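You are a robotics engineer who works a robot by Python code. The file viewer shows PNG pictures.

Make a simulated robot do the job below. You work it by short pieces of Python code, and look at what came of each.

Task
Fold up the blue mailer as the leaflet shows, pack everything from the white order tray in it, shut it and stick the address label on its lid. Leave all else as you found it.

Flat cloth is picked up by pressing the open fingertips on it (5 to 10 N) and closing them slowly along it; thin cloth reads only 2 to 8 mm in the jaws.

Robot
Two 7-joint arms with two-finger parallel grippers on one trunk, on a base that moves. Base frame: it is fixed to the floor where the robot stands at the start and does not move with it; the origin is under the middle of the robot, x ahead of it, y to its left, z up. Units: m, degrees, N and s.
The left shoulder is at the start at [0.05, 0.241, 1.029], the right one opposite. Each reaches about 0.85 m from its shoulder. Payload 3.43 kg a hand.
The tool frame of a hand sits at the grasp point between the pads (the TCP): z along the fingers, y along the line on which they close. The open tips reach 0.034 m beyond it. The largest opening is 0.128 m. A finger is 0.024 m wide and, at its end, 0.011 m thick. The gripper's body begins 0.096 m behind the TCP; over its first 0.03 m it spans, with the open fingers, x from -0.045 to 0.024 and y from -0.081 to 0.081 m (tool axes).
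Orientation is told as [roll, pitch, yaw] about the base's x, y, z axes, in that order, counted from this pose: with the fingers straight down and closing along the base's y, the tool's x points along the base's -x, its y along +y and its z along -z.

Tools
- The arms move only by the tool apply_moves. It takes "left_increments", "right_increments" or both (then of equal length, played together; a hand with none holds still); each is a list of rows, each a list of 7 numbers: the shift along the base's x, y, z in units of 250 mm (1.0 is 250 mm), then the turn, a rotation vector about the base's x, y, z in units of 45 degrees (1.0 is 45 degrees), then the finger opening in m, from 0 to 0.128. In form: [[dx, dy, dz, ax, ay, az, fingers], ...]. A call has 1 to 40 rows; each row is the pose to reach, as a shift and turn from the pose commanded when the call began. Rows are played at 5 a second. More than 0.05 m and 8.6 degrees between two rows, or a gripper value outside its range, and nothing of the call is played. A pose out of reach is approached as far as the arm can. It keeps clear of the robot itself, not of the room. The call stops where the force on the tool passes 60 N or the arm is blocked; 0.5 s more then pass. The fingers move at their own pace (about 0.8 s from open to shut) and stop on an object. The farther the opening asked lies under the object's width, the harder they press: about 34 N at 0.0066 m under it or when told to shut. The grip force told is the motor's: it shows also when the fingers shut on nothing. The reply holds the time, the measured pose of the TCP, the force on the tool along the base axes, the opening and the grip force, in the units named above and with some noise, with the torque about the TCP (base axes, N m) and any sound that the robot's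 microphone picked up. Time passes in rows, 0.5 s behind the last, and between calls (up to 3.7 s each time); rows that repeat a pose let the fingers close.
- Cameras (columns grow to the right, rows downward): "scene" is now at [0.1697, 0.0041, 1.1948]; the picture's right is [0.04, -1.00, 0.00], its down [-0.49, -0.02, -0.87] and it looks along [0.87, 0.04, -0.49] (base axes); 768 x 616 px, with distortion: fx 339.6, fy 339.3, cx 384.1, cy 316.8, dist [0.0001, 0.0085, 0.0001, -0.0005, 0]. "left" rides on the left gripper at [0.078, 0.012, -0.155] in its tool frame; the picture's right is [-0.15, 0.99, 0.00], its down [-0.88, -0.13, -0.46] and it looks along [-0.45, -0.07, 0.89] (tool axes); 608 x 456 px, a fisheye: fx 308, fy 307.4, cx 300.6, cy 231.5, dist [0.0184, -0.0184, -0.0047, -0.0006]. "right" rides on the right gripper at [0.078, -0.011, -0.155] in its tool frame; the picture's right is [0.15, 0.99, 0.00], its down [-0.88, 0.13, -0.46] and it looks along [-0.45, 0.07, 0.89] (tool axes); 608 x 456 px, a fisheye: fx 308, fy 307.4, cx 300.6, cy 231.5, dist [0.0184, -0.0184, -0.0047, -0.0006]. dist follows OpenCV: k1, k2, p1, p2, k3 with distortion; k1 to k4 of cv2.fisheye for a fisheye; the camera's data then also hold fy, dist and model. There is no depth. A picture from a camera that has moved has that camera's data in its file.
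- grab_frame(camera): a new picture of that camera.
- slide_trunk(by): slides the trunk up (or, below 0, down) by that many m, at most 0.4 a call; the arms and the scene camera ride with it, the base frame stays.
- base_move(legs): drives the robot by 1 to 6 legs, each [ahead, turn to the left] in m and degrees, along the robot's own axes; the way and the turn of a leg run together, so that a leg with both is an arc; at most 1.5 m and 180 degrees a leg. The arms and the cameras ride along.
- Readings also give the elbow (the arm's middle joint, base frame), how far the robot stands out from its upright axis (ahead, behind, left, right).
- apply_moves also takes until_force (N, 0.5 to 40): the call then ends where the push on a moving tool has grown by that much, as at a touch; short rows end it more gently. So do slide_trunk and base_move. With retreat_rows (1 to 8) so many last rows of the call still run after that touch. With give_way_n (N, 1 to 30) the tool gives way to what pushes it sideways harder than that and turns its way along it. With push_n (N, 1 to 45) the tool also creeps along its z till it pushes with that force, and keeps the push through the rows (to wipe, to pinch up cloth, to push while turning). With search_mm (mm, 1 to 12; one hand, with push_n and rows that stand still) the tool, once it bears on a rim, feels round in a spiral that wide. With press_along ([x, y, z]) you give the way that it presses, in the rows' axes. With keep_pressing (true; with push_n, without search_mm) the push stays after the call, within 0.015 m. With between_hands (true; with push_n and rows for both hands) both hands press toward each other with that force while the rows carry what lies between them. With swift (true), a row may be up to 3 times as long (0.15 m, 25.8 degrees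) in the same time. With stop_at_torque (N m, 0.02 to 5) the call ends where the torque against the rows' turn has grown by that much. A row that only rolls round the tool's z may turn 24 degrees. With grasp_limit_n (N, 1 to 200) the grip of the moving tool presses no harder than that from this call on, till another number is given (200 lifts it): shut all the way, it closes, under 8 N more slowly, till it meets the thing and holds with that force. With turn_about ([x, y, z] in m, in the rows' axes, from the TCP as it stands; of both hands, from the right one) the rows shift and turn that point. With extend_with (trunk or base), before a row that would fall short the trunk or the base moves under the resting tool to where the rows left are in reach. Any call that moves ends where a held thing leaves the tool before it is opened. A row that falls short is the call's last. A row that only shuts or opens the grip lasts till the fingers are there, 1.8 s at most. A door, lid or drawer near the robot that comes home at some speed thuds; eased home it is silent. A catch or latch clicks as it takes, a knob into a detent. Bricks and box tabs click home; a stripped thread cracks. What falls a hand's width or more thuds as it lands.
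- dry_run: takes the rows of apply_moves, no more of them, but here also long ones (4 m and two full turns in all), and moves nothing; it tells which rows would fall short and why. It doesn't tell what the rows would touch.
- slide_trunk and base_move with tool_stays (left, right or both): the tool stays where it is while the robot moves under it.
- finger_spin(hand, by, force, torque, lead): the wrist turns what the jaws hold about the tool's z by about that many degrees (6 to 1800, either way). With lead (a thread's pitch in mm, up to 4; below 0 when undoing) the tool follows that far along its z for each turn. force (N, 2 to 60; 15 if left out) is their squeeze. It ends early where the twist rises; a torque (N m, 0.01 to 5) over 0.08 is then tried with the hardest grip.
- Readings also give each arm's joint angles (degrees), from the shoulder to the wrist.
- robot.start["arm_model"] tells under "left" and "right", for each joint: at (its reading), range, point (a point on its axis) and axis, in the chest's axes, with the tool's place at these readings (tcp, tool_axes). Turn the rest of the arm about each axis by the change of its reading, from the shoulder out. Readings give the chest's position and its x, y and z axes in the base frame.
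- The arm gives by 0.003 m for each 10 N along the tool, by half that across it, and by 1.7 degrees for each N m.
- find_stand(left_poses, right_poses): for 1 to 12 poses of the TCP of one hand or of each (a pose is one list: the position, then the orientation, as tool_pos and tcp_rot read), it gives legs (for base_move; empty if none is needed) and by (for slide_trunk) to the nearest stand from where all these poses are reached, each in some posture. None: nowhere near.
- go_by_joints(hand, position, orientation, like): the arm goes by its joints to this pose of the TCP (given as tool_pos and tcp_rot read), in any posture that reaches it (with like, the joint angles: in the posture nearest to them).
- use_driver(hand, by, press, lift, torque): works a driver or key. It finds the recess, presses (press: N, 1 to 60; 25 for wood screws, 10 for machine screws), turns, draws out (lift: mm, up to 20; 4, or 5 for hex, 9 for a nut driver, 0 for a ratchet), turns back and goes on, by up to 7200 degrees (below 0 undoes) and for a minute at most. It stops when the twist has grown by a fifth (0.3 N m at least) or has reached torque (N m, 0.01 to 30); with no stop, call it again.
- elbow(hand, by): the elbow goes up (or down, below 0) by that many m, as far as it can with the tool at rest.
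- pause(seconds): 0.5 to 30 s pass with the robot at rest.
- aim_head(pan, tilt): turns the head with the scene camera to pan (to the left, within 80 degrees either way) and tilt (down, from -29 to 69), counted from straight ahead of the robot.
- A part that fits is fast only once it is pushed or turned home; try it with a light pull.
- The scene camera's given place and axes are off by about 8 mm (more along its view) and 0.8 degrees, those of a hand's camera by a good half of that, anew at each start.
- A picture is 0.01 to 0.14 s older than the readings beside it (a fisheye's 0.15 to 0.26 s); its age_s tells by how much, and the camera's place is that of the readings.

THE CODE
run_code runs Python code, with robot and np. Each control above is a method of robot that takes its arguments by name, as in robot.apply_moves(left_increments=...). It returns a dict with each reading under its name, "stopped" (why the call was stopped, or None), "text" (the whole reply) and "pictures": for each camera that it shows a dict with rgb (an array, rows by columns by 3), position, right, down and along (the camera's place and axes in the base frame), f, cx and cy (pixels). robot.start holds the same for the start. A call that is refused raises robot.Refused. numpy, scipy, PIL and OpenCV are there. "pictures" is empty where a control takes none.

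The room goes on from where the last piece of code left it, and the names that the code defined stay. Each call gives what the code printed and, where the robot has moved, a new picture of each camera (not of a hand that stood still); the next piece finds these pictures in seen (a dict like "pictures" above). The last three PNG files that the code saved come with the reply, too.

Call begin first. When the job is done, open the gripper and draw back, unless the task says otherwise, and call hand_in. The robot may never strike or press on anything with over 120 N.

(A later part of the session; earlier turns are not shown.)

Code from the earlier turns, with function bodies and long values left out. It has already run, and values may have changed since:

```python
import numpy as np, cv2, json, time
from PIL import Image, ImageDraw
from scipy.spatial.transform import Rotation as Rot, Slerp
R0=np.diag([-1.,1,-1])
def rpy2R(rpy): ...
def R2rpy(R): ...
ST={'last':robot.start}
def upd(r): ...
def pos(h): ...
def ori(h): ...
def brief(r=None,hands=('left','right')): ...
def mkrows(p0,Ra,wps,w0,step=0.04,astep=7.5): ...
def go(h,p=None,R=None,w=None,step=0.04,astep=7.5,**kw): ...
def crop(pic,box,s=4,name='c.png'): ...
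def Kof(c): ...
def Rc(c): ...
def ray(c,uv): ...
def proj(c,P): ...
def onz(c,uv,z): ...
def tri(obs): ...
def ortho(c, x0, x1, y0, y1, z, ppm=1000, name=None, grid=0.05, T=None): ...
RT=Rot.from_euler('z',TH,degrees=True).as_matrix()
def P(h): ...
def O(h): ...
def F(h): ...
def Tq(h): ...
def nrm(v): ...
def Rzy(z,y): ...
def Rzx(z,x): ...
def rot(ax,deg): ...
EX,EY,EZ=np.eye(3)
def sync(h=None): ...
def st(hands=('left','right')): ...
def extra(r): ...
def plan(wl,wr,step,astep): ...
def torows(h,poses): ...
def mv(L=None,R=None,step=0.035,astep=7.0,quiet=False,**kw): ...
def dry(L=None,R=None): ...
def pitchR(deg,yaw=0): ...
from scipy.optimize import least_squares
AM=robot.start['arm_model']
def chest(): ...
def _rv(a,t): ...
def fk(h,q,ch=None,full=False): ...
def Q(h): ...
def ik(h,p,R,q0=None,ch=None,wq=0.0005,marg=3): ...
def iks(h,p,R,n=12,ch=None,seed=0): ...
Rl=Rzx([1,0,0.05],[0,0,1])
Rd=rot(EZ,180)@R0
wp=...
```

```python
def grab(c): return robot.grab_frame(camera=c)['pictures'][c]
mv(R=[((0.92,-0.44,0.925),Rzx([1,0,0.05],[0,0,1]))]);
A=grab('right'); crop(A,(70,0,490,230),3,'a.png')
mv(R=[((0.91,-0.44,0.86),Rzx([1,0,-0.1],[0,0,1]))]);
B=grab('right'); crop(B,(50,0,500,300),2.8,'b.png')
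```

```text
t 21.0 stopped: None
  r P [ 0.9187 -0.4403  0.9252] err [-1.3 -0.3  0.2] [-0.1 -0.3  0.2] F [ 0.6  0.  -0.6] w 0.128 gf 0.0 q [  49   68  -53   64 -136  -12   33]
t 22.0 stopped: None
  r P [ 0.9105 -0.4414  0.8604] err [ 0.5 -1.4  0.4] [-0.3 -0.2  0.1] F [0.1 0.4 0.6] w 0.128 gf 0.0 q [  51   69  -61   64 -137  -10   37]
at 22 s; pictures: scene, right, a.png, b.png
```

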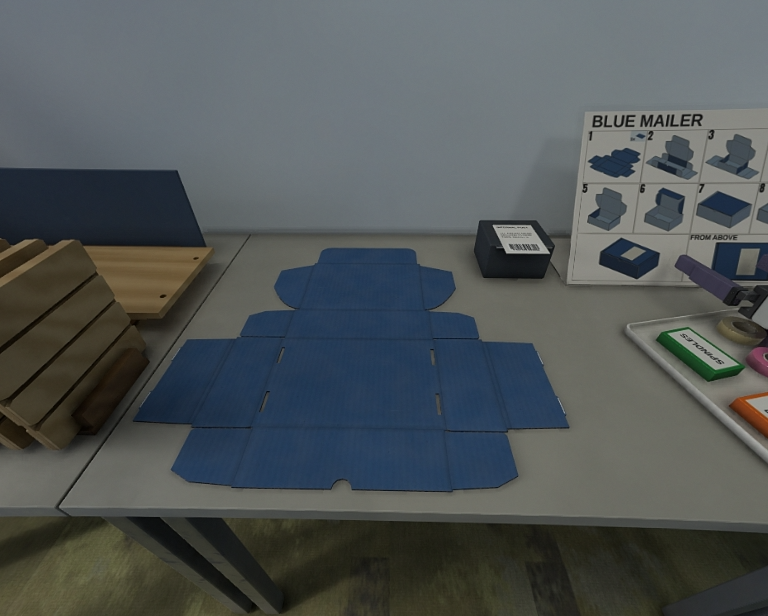

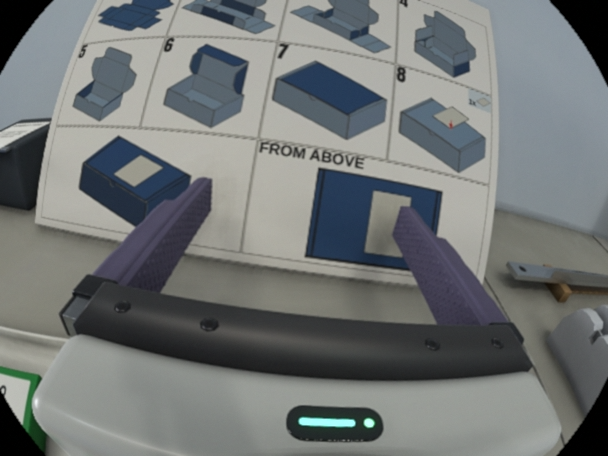

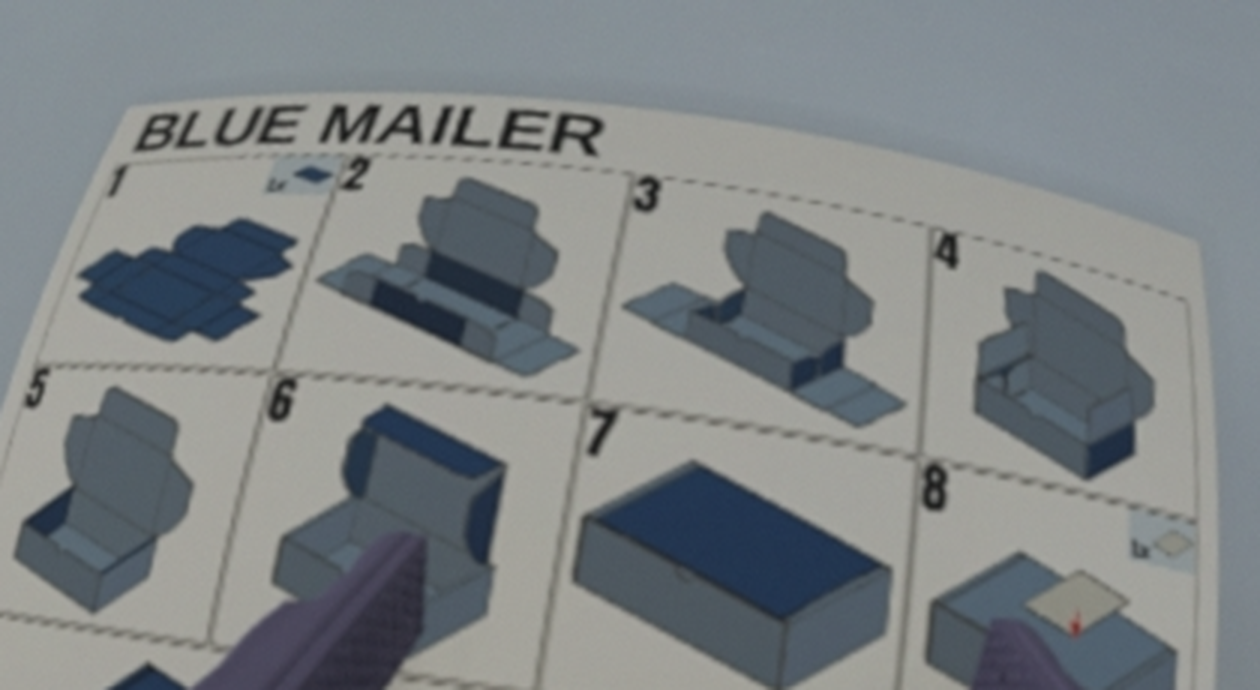

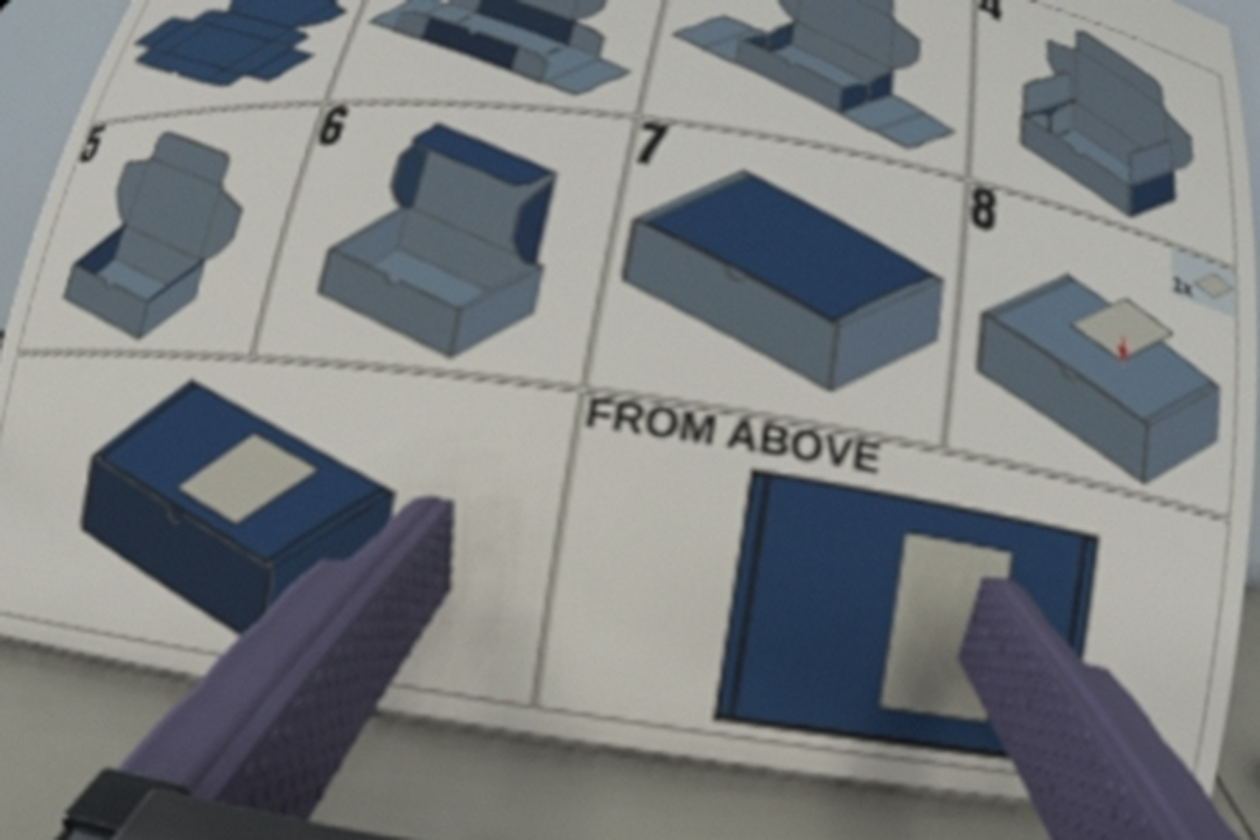

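```python
mv(R=[((0.88,-0.43,0.96),),((0.90,-0.15,0.97),Rzx([1,0,-0.45],[0,0,1]))]);
A=grab('right'); crop(A,(150,50,450,300),4,'a.png')
```

```text
t 24.9 stopped: None
  r P [ 0.899  -0.1507  0.9709] err [-1.  -0.7  0.9] [-0.1  0.1 -0.2] F [ 0.2  0.9 -0.4] w 0.128 gf 0.1 q [  80   56  -69  103 -144   60   56]
at 25 s; pictures: scene, right, a.png
```

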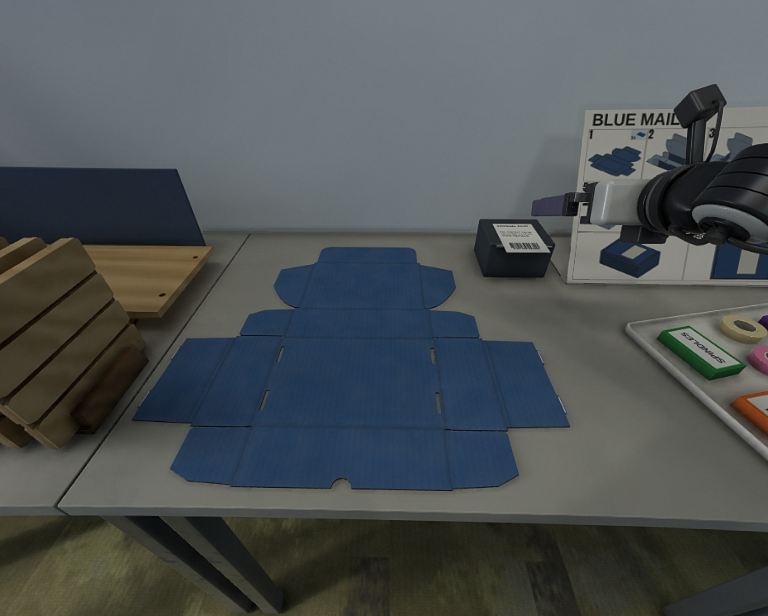

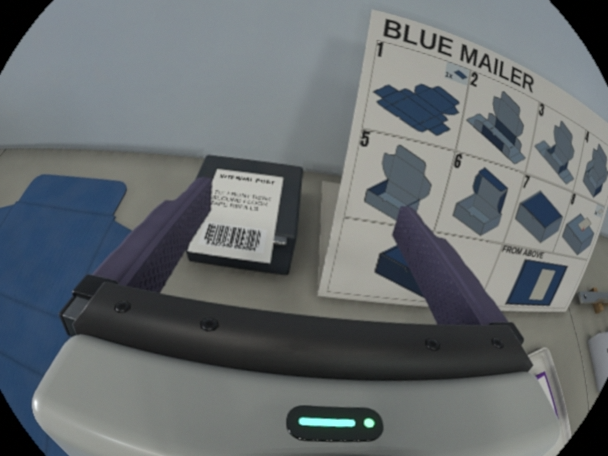

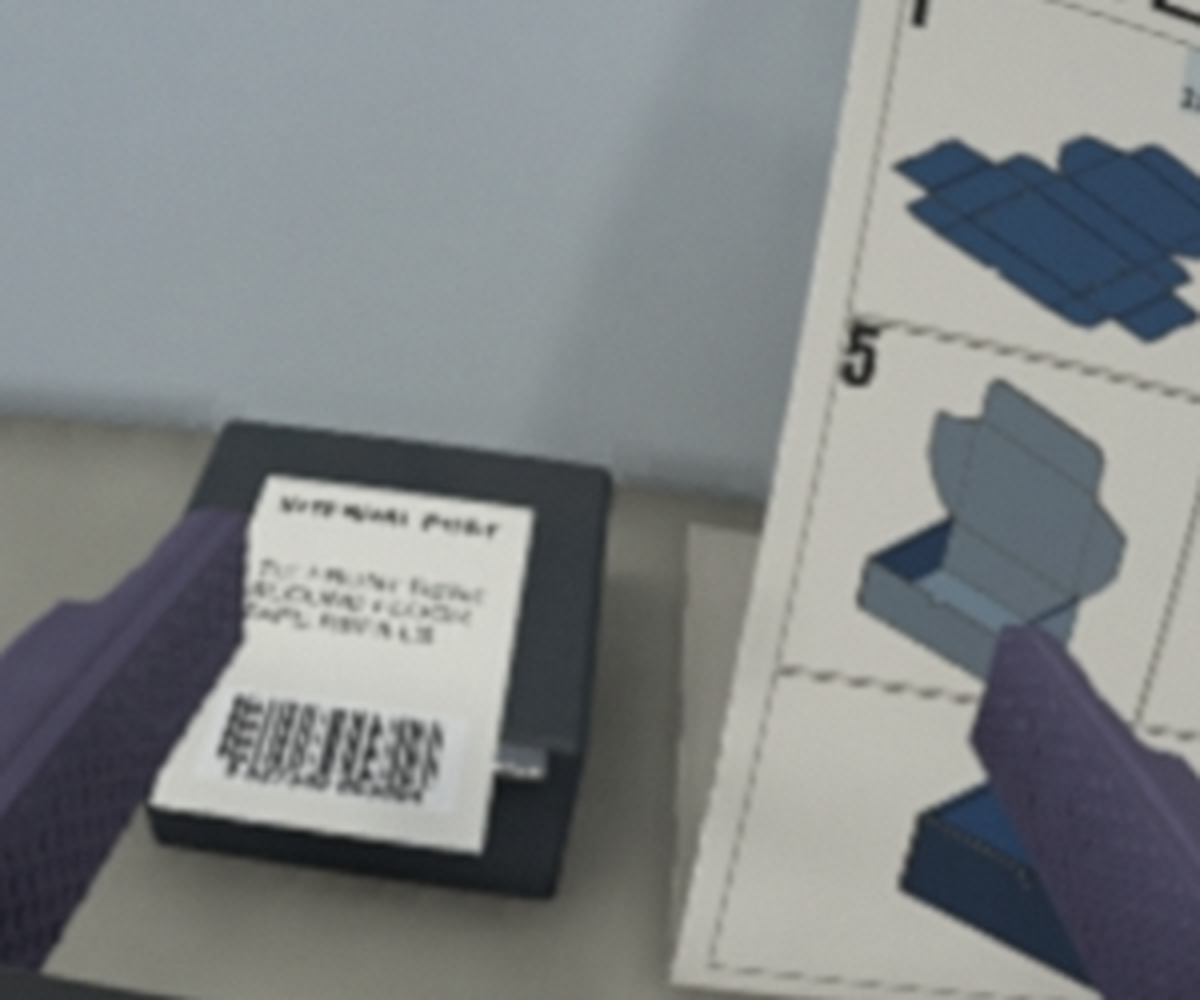

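```python
RD=rot(EZ,180)@R0   # fingers down, camera on the far side
mv(R=[((0.72,-0.16,0.95),RD,0.0),((0.60,-0.16,0.84),)]);
r=mv(R=[((0.60,-0.16,0.795),)],step=0.004,until_force=3)
print(r['text'])
r=upd(robot.pause(seconds=0.6)); st(['right'])
A=grab('scene'); crop(A,(560,330,768,540),5,'a.png')
```

```text
t 28.5 stopped: None
  r P [ 0.5979 -0.1578  0.8416] err [-2.1  2.2  1.6] [0.  0.  0.1] F [ 0.2 -0.6 -0.8] w 0.0001 gf 26.7 q [ 93  70 -83 123 -84  97  54]
  >> stopped in row 4 (right hand): the force on the tool changed by as much as was asked; the commanded pose now lies on the row's line, as far along as the tool got
t 29.8 stopped: stopped in row 4 (right hand): the force on the tool changed by as much as was asked; the commanded pose now lies on the row's line, as far along as the tool got
  r P [ 0.5984 -0.16    0.8342] err [0. 0. 0.] [0. 0. 0.] F [ 0.7 -0.3  0.9] w 0.0001 gf 26.5 q [ 92  70 -84 122 -85  97  54]
clock: 29.8
left_tool_pos: [0.6497, 0.3411, 1.1021]
left_tcp_rot: [0.1, 0.0, -10.8]
left_force: [0.0, 0.0, 0.2]
left_wrist_torque: [0.0, 0.0, 0.01]
left_width: 0.128
left_finger_force: 0.2
left_joint angles: [156.2, 55.6, -117.3, 95.5, -51.5, 115.7, -139.9]
left_elbow: [0.4722, 0.5328, 1.196]
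right_tool_pos: [0.5521, -0.2809, 0.8342]
right_tcp_rot: [-0.1, 0.0, 168.3]
right_force: [0.6, -0.4, 0.9]
right_wrist_torque: [-0.02, -0.02, -0.01]
right_width: 0.0001
right_finger_force: 26.5
right_joint angles: [92.1, 69.9, -83.7, 122.5, -84.8, 96.6, 53.9]
right_elbow: [0.3193, -0.4657, 1.0319]
right joints allow a turn about the tool's z of: [110.0, -220.0]
trunk travel left (down, up): [-0.198, 0.203]
robot x, y, heading: [0.2477, 0.0806, -11.0]
stands out: [0.471, 0.28, 0.557, 0.589]
chest position: [0.2459, 0.0816, 1.0263]
chest axes: [[0.9822, -0.188, 0.0], [0.188, 0.9822, 0.0], [0.0, 0.0, 1.0]]
head pan, tilt: [0.0, 40.0]
stopped in row 4 (right hand): the force on the tool changed by as much as was asked; the commanded pose now lies on the row's line, as far along as the tool got
t 30.4 stopped: None
  r P [ 0.5984 -0.16    0.8342] err [0. 0. 0.] [ 0.   0.  -0.1] F [-0.1 -0.1  0.6] w 0.0001 gf 26.7 q [ 92  70 -84 122 -85  97  54]
at 30 s; pictures: scene, right, a.png
```

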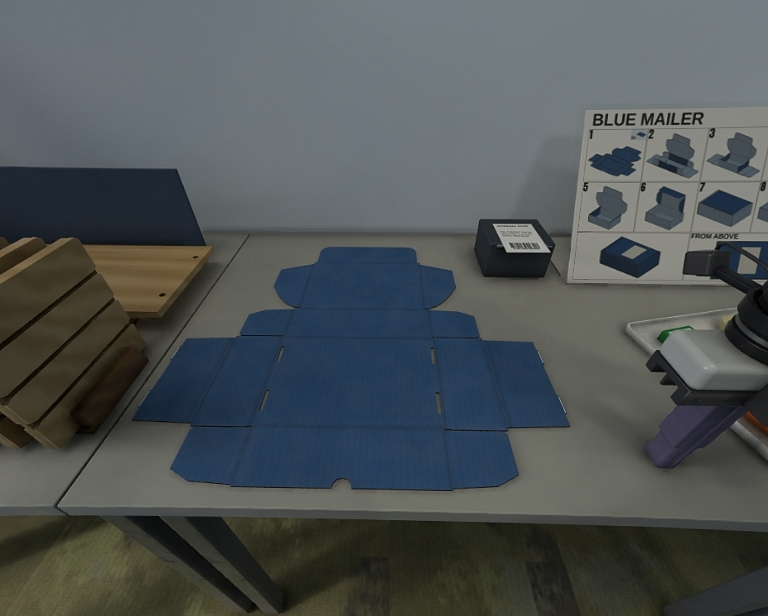

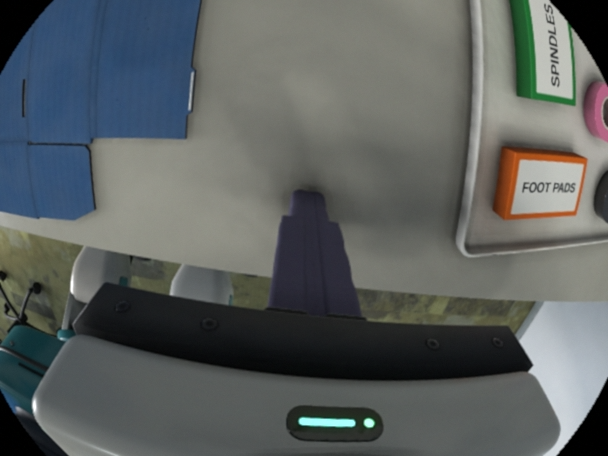

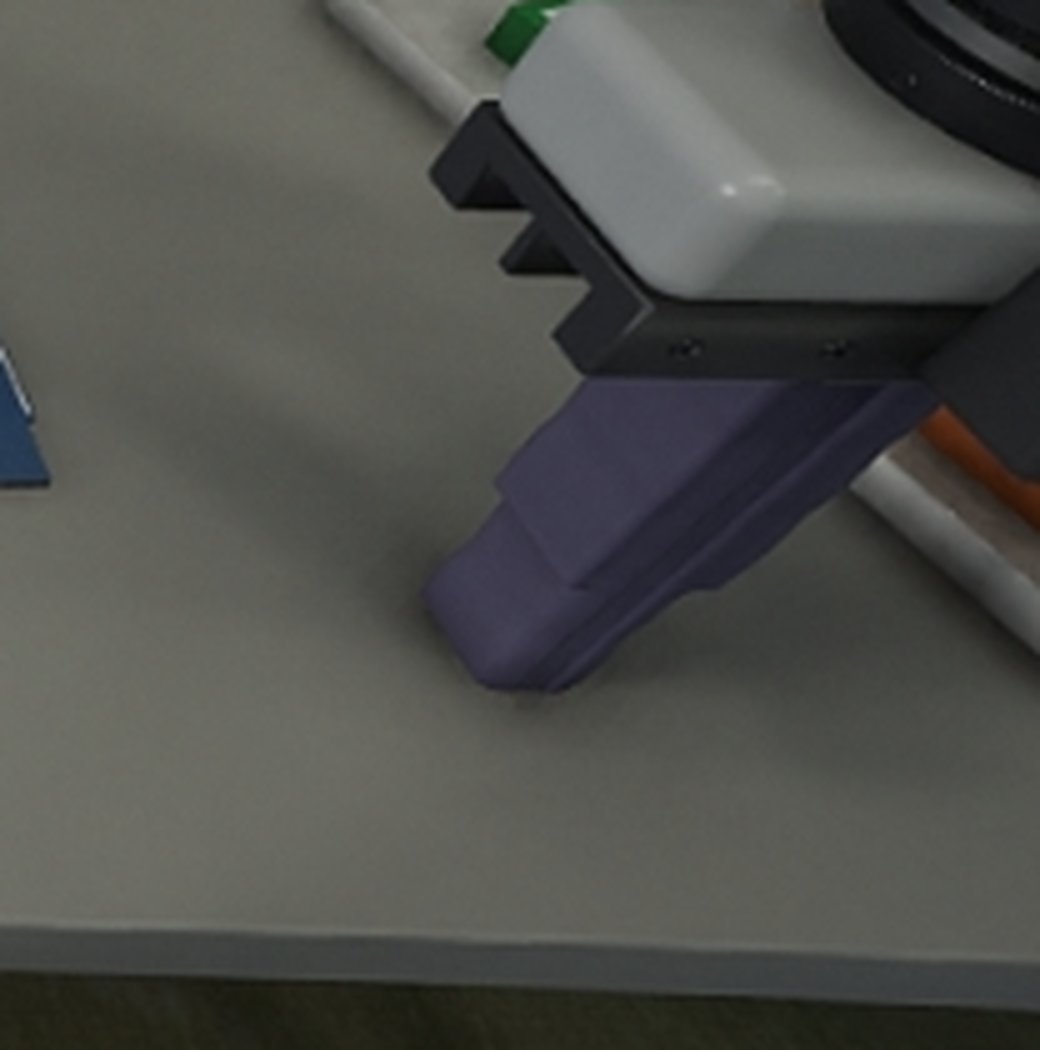

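```python
def hold(h,n=3):
    return mv(**{h[0].upper():[(None,)]*n},quiet=True)
for z in (0.833,0.832,0.831):
    mv(R=[((0.5984,-0.16,z),),(None,),(None,),(None,)],quiet=True); print(z,P('right'),F('right'))
mv(R=[((0.60,-0.16,0.86),),((0.70,0.12,0.86),),((0.70,0.12,0.845),)])
r=mv(R=[((0.70,0.12,0.825),)],step=0.002,until_force=3)
p=P('right')
for dz in (0.001,0.002,0.003):
    mv(R=[(p-EZ*dz,),(None,),(None,),(None,)],quiet=True); print(dz,P('right'),F('right'))
A=grab('scene'); crop(A,(300,270,510,480),5,'a.png'); CAL=[(A,P('right'),O('right'))]
mv(R=[(p+EZ*0.02,)])
```

```text
0.833 [ 0.5982 -0.16    0.8342] [ 2.7095 -0.2419  2.4   ]
0.832 [ 0.5983 -0.16    0.8342] [-0.077  -0.1186  4.9   ]
0.831 [ 0.5983 -0.16    0.8342] [-0.0354 -0.3142  6.9   ]
t 35.7 stopped: None
  r P [0.7009 0.1209 0.8447] err [ 0.9  0.9 -0.3] [-0.2  0.1  0. ] F [-0.4  0.9 -0.4] w 0.0001 gf 26.4 q [ 95  13 -86  83 -86  96  70]
  >> stopped in row 6 (right hand): the force on the tool changed by as much as was asked; the commanded pose now lies on the row's line, as far along as the tool got
t 37.5 stopped: stopped in row 6 (right hand): the force on the tool changed by as much as was asked; the commanded pose now lies on the row's line, as far along as the tool got
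  r P [0.7005 0.1195 0.8374] err [0. 0. 0.] [0. 0. 0.] F [ 0.2 -0.5  0.8] w 0.0001 gf 26.4 q [ 94  14 -86  83 -87  95  71]
0.001 [0.7005 0.1195 0.8374] [-0.0978 -0.0208  2.4   ]
0.002 [0.7005 0.1195 0.8374] [ 0.8241 -0.0293  3.8   ]
0.003 [0.7004 0.1195 0.8373] [1.6213 0.5491 6.2   ]
t 40.8 stopped: None
  r P [0.7013 0.1201 0.8564] err [ 0.9  0.6 -1. ] [ 0.2 -0.1 -0. ] F [ 1.  -0.3  0.1] w 0.0001 gf 26.6 q [ 96  13 -85  82 -85  97  70]
at 41 s; pictures: scene, right, a.png
```

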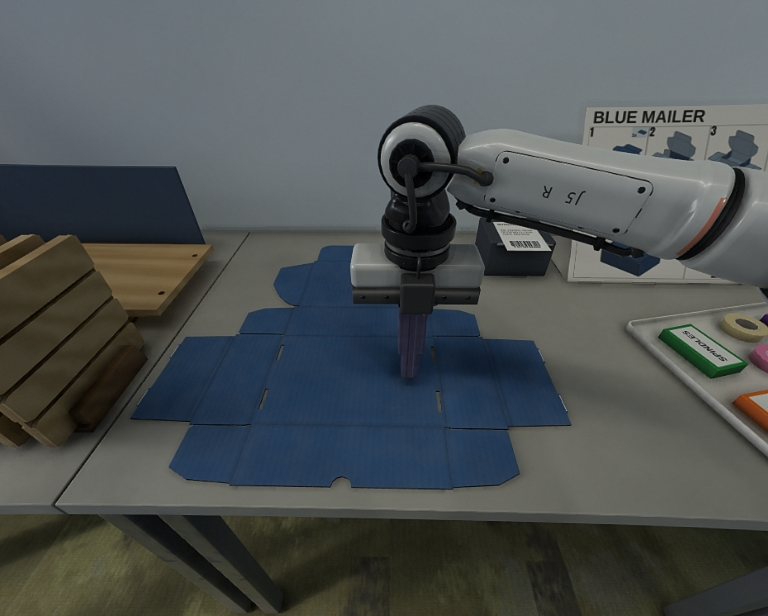

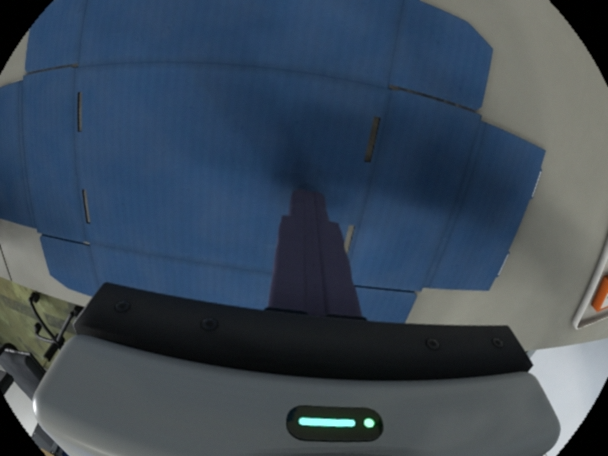

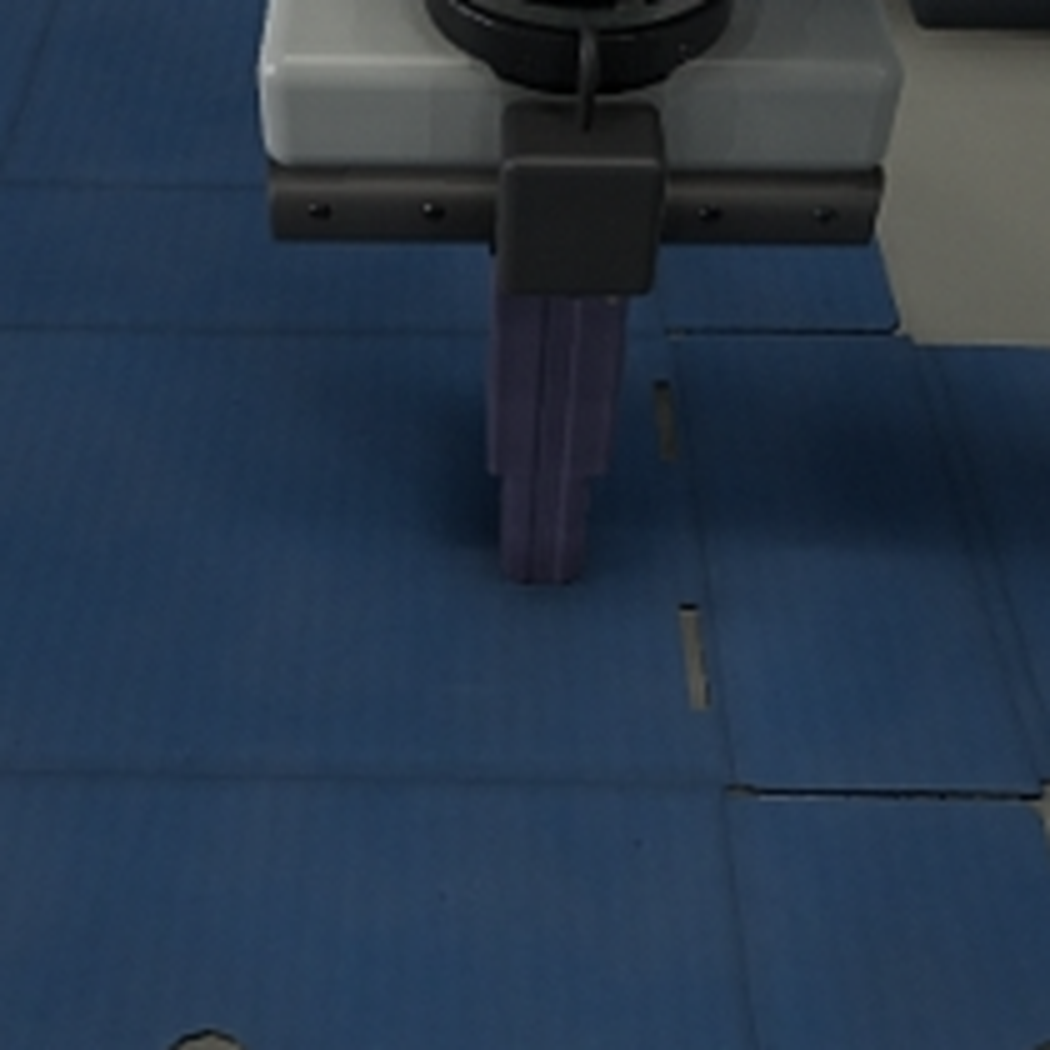

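```python
ZT=0.800; TB=0.0032; ZB=ZT+TB
VIEWS=[]
def view(c,tag=''):
    upd(robot.pause(seconds=0.5))
    A=grab(c); 
    if c!='scene': A['tp']=P(c); A['tR']=O(c)
    A['cam']=c; A['tag']=tag; return A
for p,R in [((0.64,0.17,0.92),RD),((0.66,0.14,1.0),RD),((0.70,0.10,0.93),rot(EZ,-70)@RD),((0.70,0.2,0.93),rot(EZ,45)@RD),((0.66,0.15,0.92),Rzx([0.7,0.1,-1],[1,0,0]))]:
    mv(R=[(p,R,0.128)]); VIEWS.append(view('right'))
mv(R=[((0.6,-0.2,1.0),RD)])
VIEWS.append(view('scene'))
def tile(ims,name,cols=2):
    ims=[i['rgb'] if isinstance(i,dict) else np.array(i) for i in ims]
    h=max(i.shape[0] for i in ims); w=max(i.shape[1] for i in ims); rows=-(-len(ims)//cols)
    o=np.zeros((h*rows,w*cols,3),np.uint8)
    for k,i in enumerate(ims): o[k//cols*h:k//cols*h+i.shape[0],k%cols*w:k%cols*w+i.shape[1]]=i
    Image.fromarray(o).save(name)
tile(VIEWS[:5],'a.png',3)
```

```text
t 41.8 stopped: None
  r P [0.6381 0.1721 0.9177] err [-1.9  2.1 -2.3] [-0.2  0.  -0.1] F [ 0.8  0.3 -0.7] w 0.128 gf 0.0 q [103   6 -82  85 -78 101  83]
t 43.2 stopped: None
  r P [0.6611 0.1392 0.9983] err [ 1.1 -0.8 -1.7] [-0.1  0.3 -0.3] F [ 0.5 -0.1  0.3] w 0.128 gf 0.1 q [116   9 -86  77 -66 103  72]
t 46.2 stopped: None
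  r P [0.6994 0.0995 0.9283] err [-0.6 -0.5 -1.7] [-0.   0.3 -0.2] F [-0.   0.1 -0.6] w 0.128 gf 0.1 q [114  15 -98  80 -67  92 135]
t 50.5 stopped: None
  r P [0.7002 0.2015 0.9285] err [ 0.2  1.5 -1.5] [-0.1 -0.   0.1] F [-0.3  0.3 -0.5] w 0.128 gf 0.0 q [107  -3 -88  63 -76  99  23]
t 53.1 stopped: None
  r P [0.659  0.1507 0.9206] err [-1.   0.7  0.6] [ 0.3 -0.1 -0.1] F [-0.3  0.6  0.1] w 0.128 gf 0.0 q [ 116   16  -95  117 -103   83  106]
t 56.3 stopped: None
  r P [ 0.6001 -0.1996  0.9992] err [ 0.1  0.4 -0.8] [-0.  -0.  -0.3] F [-0.7  0.1  0.4] w 0.128 gf 0.0 q [121  67 -87 107 -68 116  47]
at 57 s; pictures: scene, right, a.png
```

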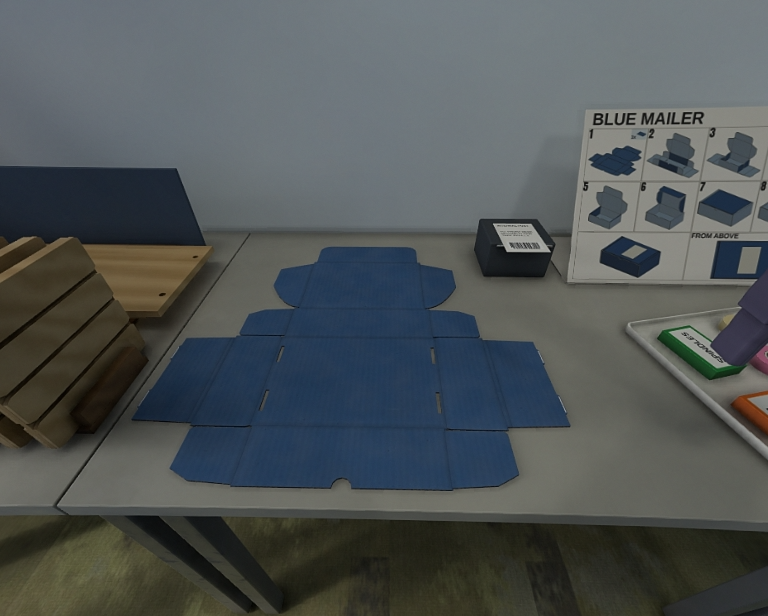

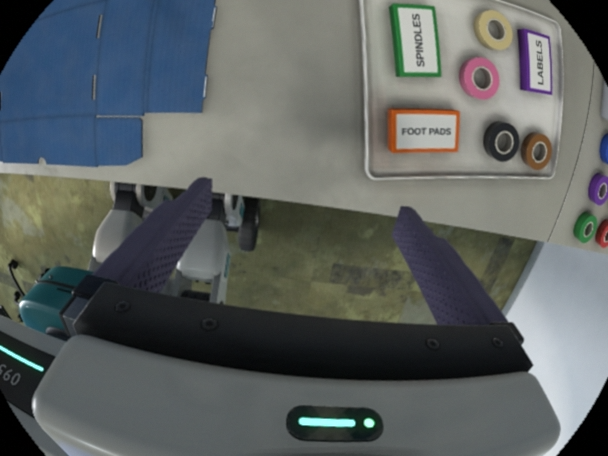

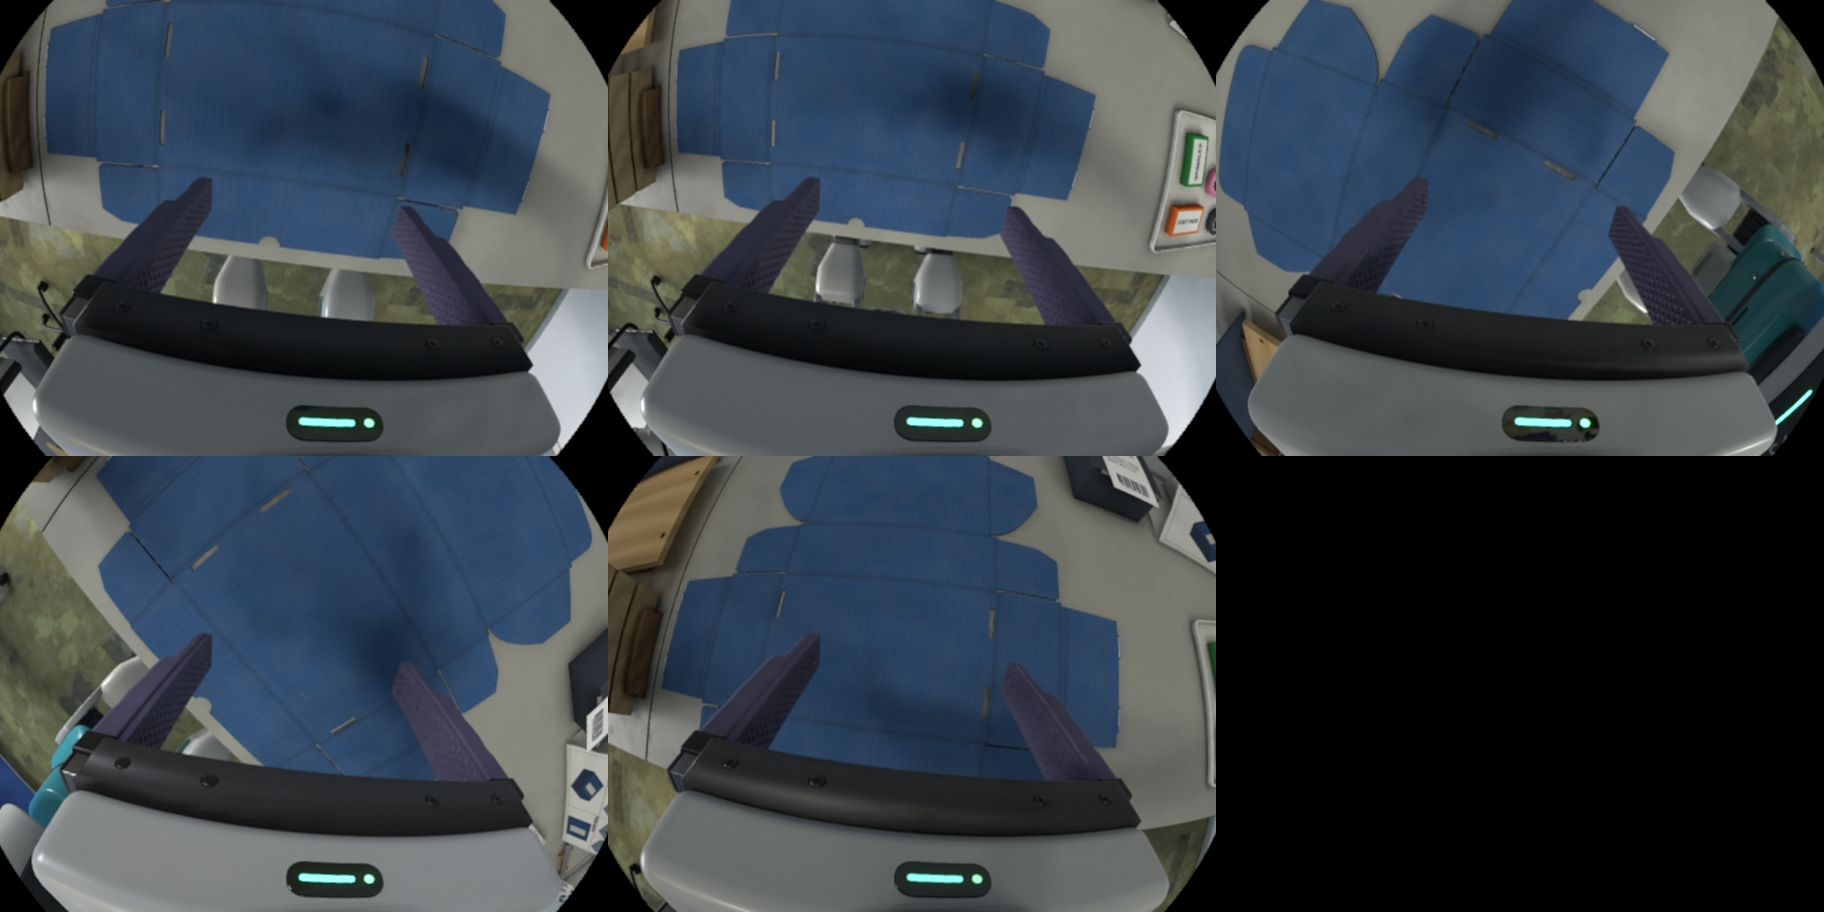

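```python
sync('left')
mv(L=[((0.58,0.30,1.06),rot(EZ,90)@R0),((0.62,0.22,1.0),rot(EZ,179.9)@R0)])
for p,R in [((0.64,0.17,0.92),RD),((0.66,0.2,1.0),RD),((0.70,0.10,0.93),rot(EZ,-60)@RD),((0.70,0.25,0.93),rot(EZ,60)@RD),((0.66,0.18,0.92),Rzx([0.7,-0.1,-1],[1,0,0]))]:
    mv(L=[(p,R,0.128)]); VIEWS.append(view('left'))
mv(L=[((0.55,0.42,1.06),RD)])
VIEWS.append(view('scene'))
upd(robot.aim_head(pan=10,tilt=55)); VIEWS.append(view('scene'))
upd(robot.aim_head(pan=-20,tilt=45)); VIEWS.append(view('scene'))
upd(robot.aim_head(pan=0,tilt=42))
tile(VIEWS[6:11],'a.png',3)
```

```text
t 62.4 stopped: None
  l P [0.6209 0.2188 1.0002] err [ 0.9 -1.2  0.2] [0.  0.3 0.2] F [-0.3 -0.2 -0.6] w 0.128 gf 0.0 q [ 147   18 -124   95  -37   81   55]
t 63.4 stopped: None
  l P [0.6403 0.1694 0.9205] err [ 0.3 -0.6  0.5] [ 0.1  0.4 -0. ] F [-0.8  0.9  1.2] w 0.128 gf 0.0 q [ 138    9 -125   94  -40   70   59]
t 65.0 stopped: None
  l P [0.6596 0.2001 1.0004] err [-0.4  0.1  0.4] [-0.1  0.2 -0.1] F [ 0.  -0.6 -0.4] w 0.128 gf 0.0 q [ 141   13 -122   84  -38   84   52]
t 67.7 stopped: None
  l P [0.6985 0.0986 0.9316] err [-1.5 -1.4  1.6] [-0.   0.1 -0.3] F [-0.4  0.6 -0.2] w 0.128 gf 0.1 q [ 122   -2 -112   67  -51   84   -1]
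t 72.1 stopped: None
  l P [0.6993 0.2491 0.9309] err [-0.7 -0.9  0.9] [0.  0.  0.2] F [-0.3 -0.4 -0.1] w 0.128 gf 0.1 q [ 134   18 -127   86  -46   77  108]
t 75.1 stopped: None
  l P [0.6595 0.1778 0.9178] err [-0.5 -2.2 -2.2] [0.1 0.2 0. ] F [-0.4  0.9 -0.7] w 0.128 gf 0.1 q [ 146   15 -125  123  -88   50  104]
t 77.9 stopped: None
  l P [0.55   0.4195 1.058 ] err [-0.  -0.5 -2. ] [-0.3 -0.1  0.1] F [-0.2  0.4  0.2] w 0.128 gf 0.1 q [ 154   56 -116  107  -49  108   49]
at 83 s; pictures: scene, left, a.png
```

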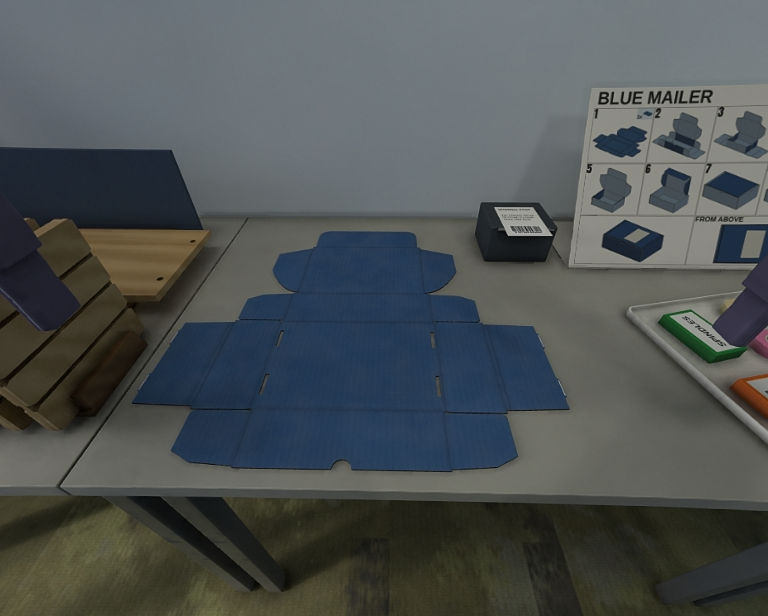

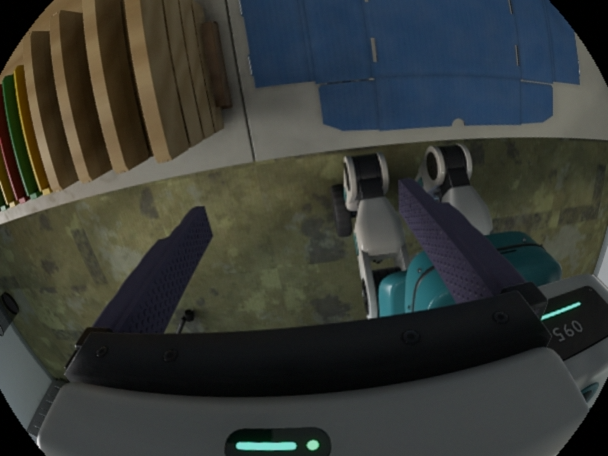

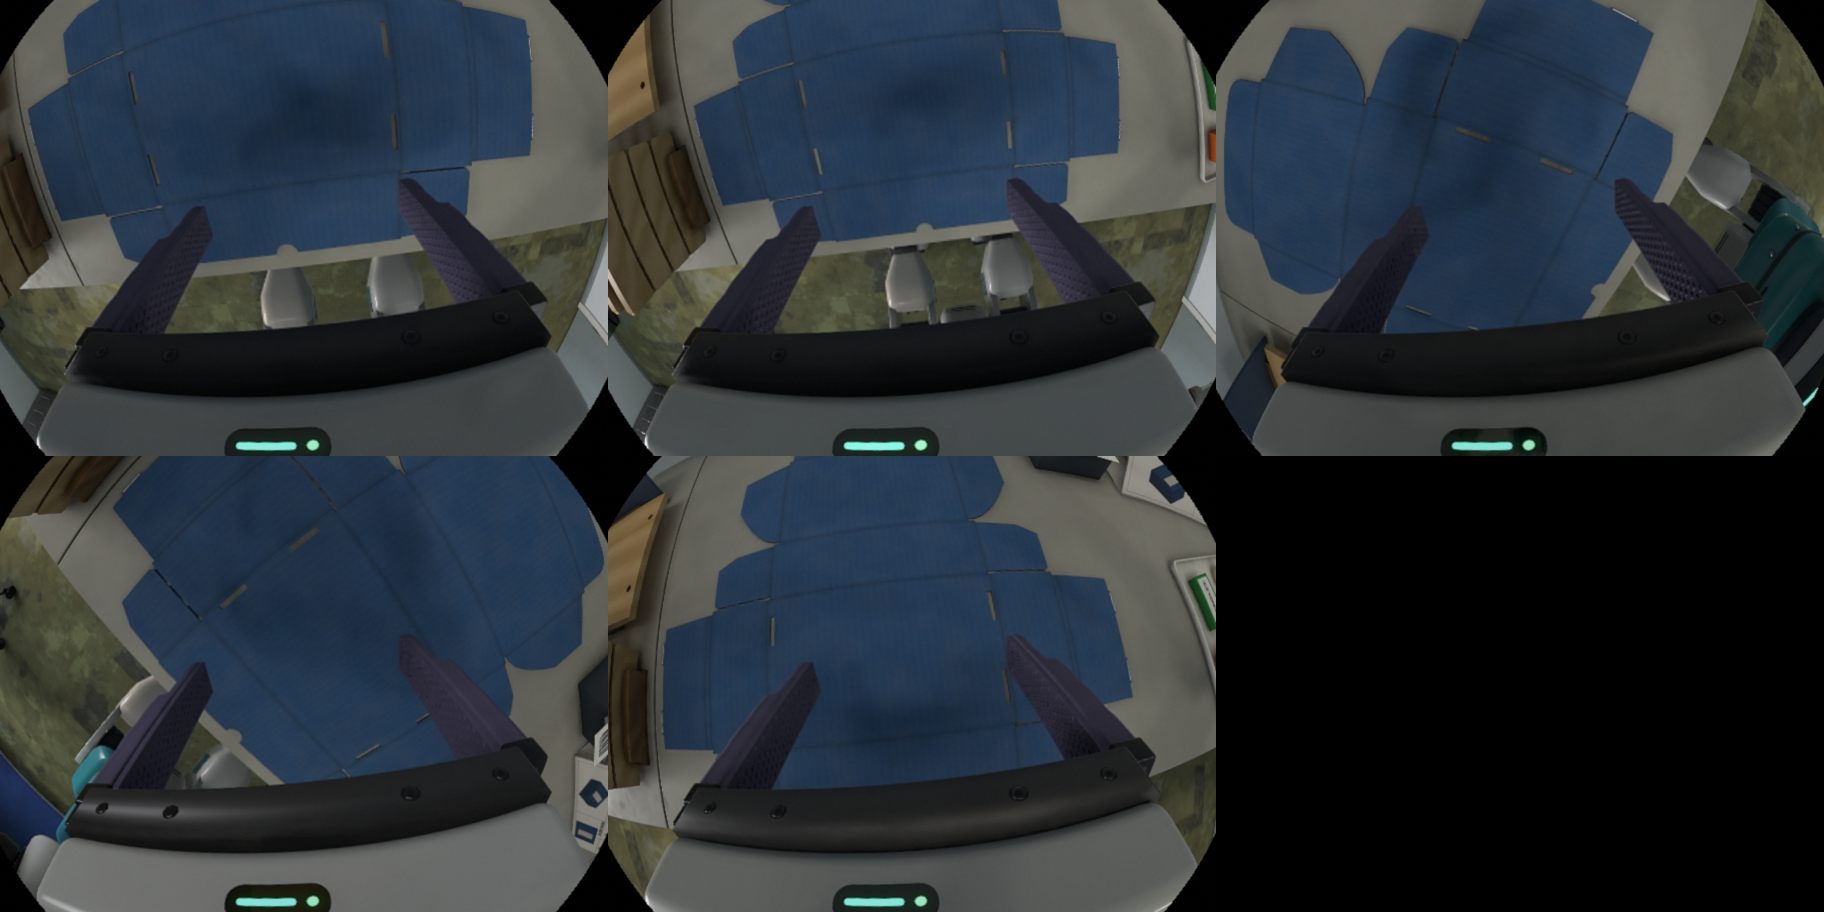

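```python
OFF={c:np.zeros(6) for c in('scene','left','right')}
def wc(c,name=None,off=None):
    name=name or c['cam']; o=OFF[name] if off is None else off
    d=dict(c); d['cam']=name; Rr=RT.T@Rc(c)
    U,_,Vt=np.linalg.svd(Rr); Rr=U@Vt
    d['position']=RT.T@c['position']+Rr@o[:3]; Rr=Rr@Rot.from_rotvec(o[3:]).as_matrix()
    d['right'],d['down'],d['along']=Rr.T; return d
ortho(wc(VIEWS[11]),0.5,1.12,-0.12,0.5,ZB,1700,'a.png',0.05);
ortho(wc(VIEWS[1]),0.5,0.9,-0.12,0.5,ZB,1700,'b.png',0.05);
```

```text
at 83 s; pictures: a.png, b.png
```

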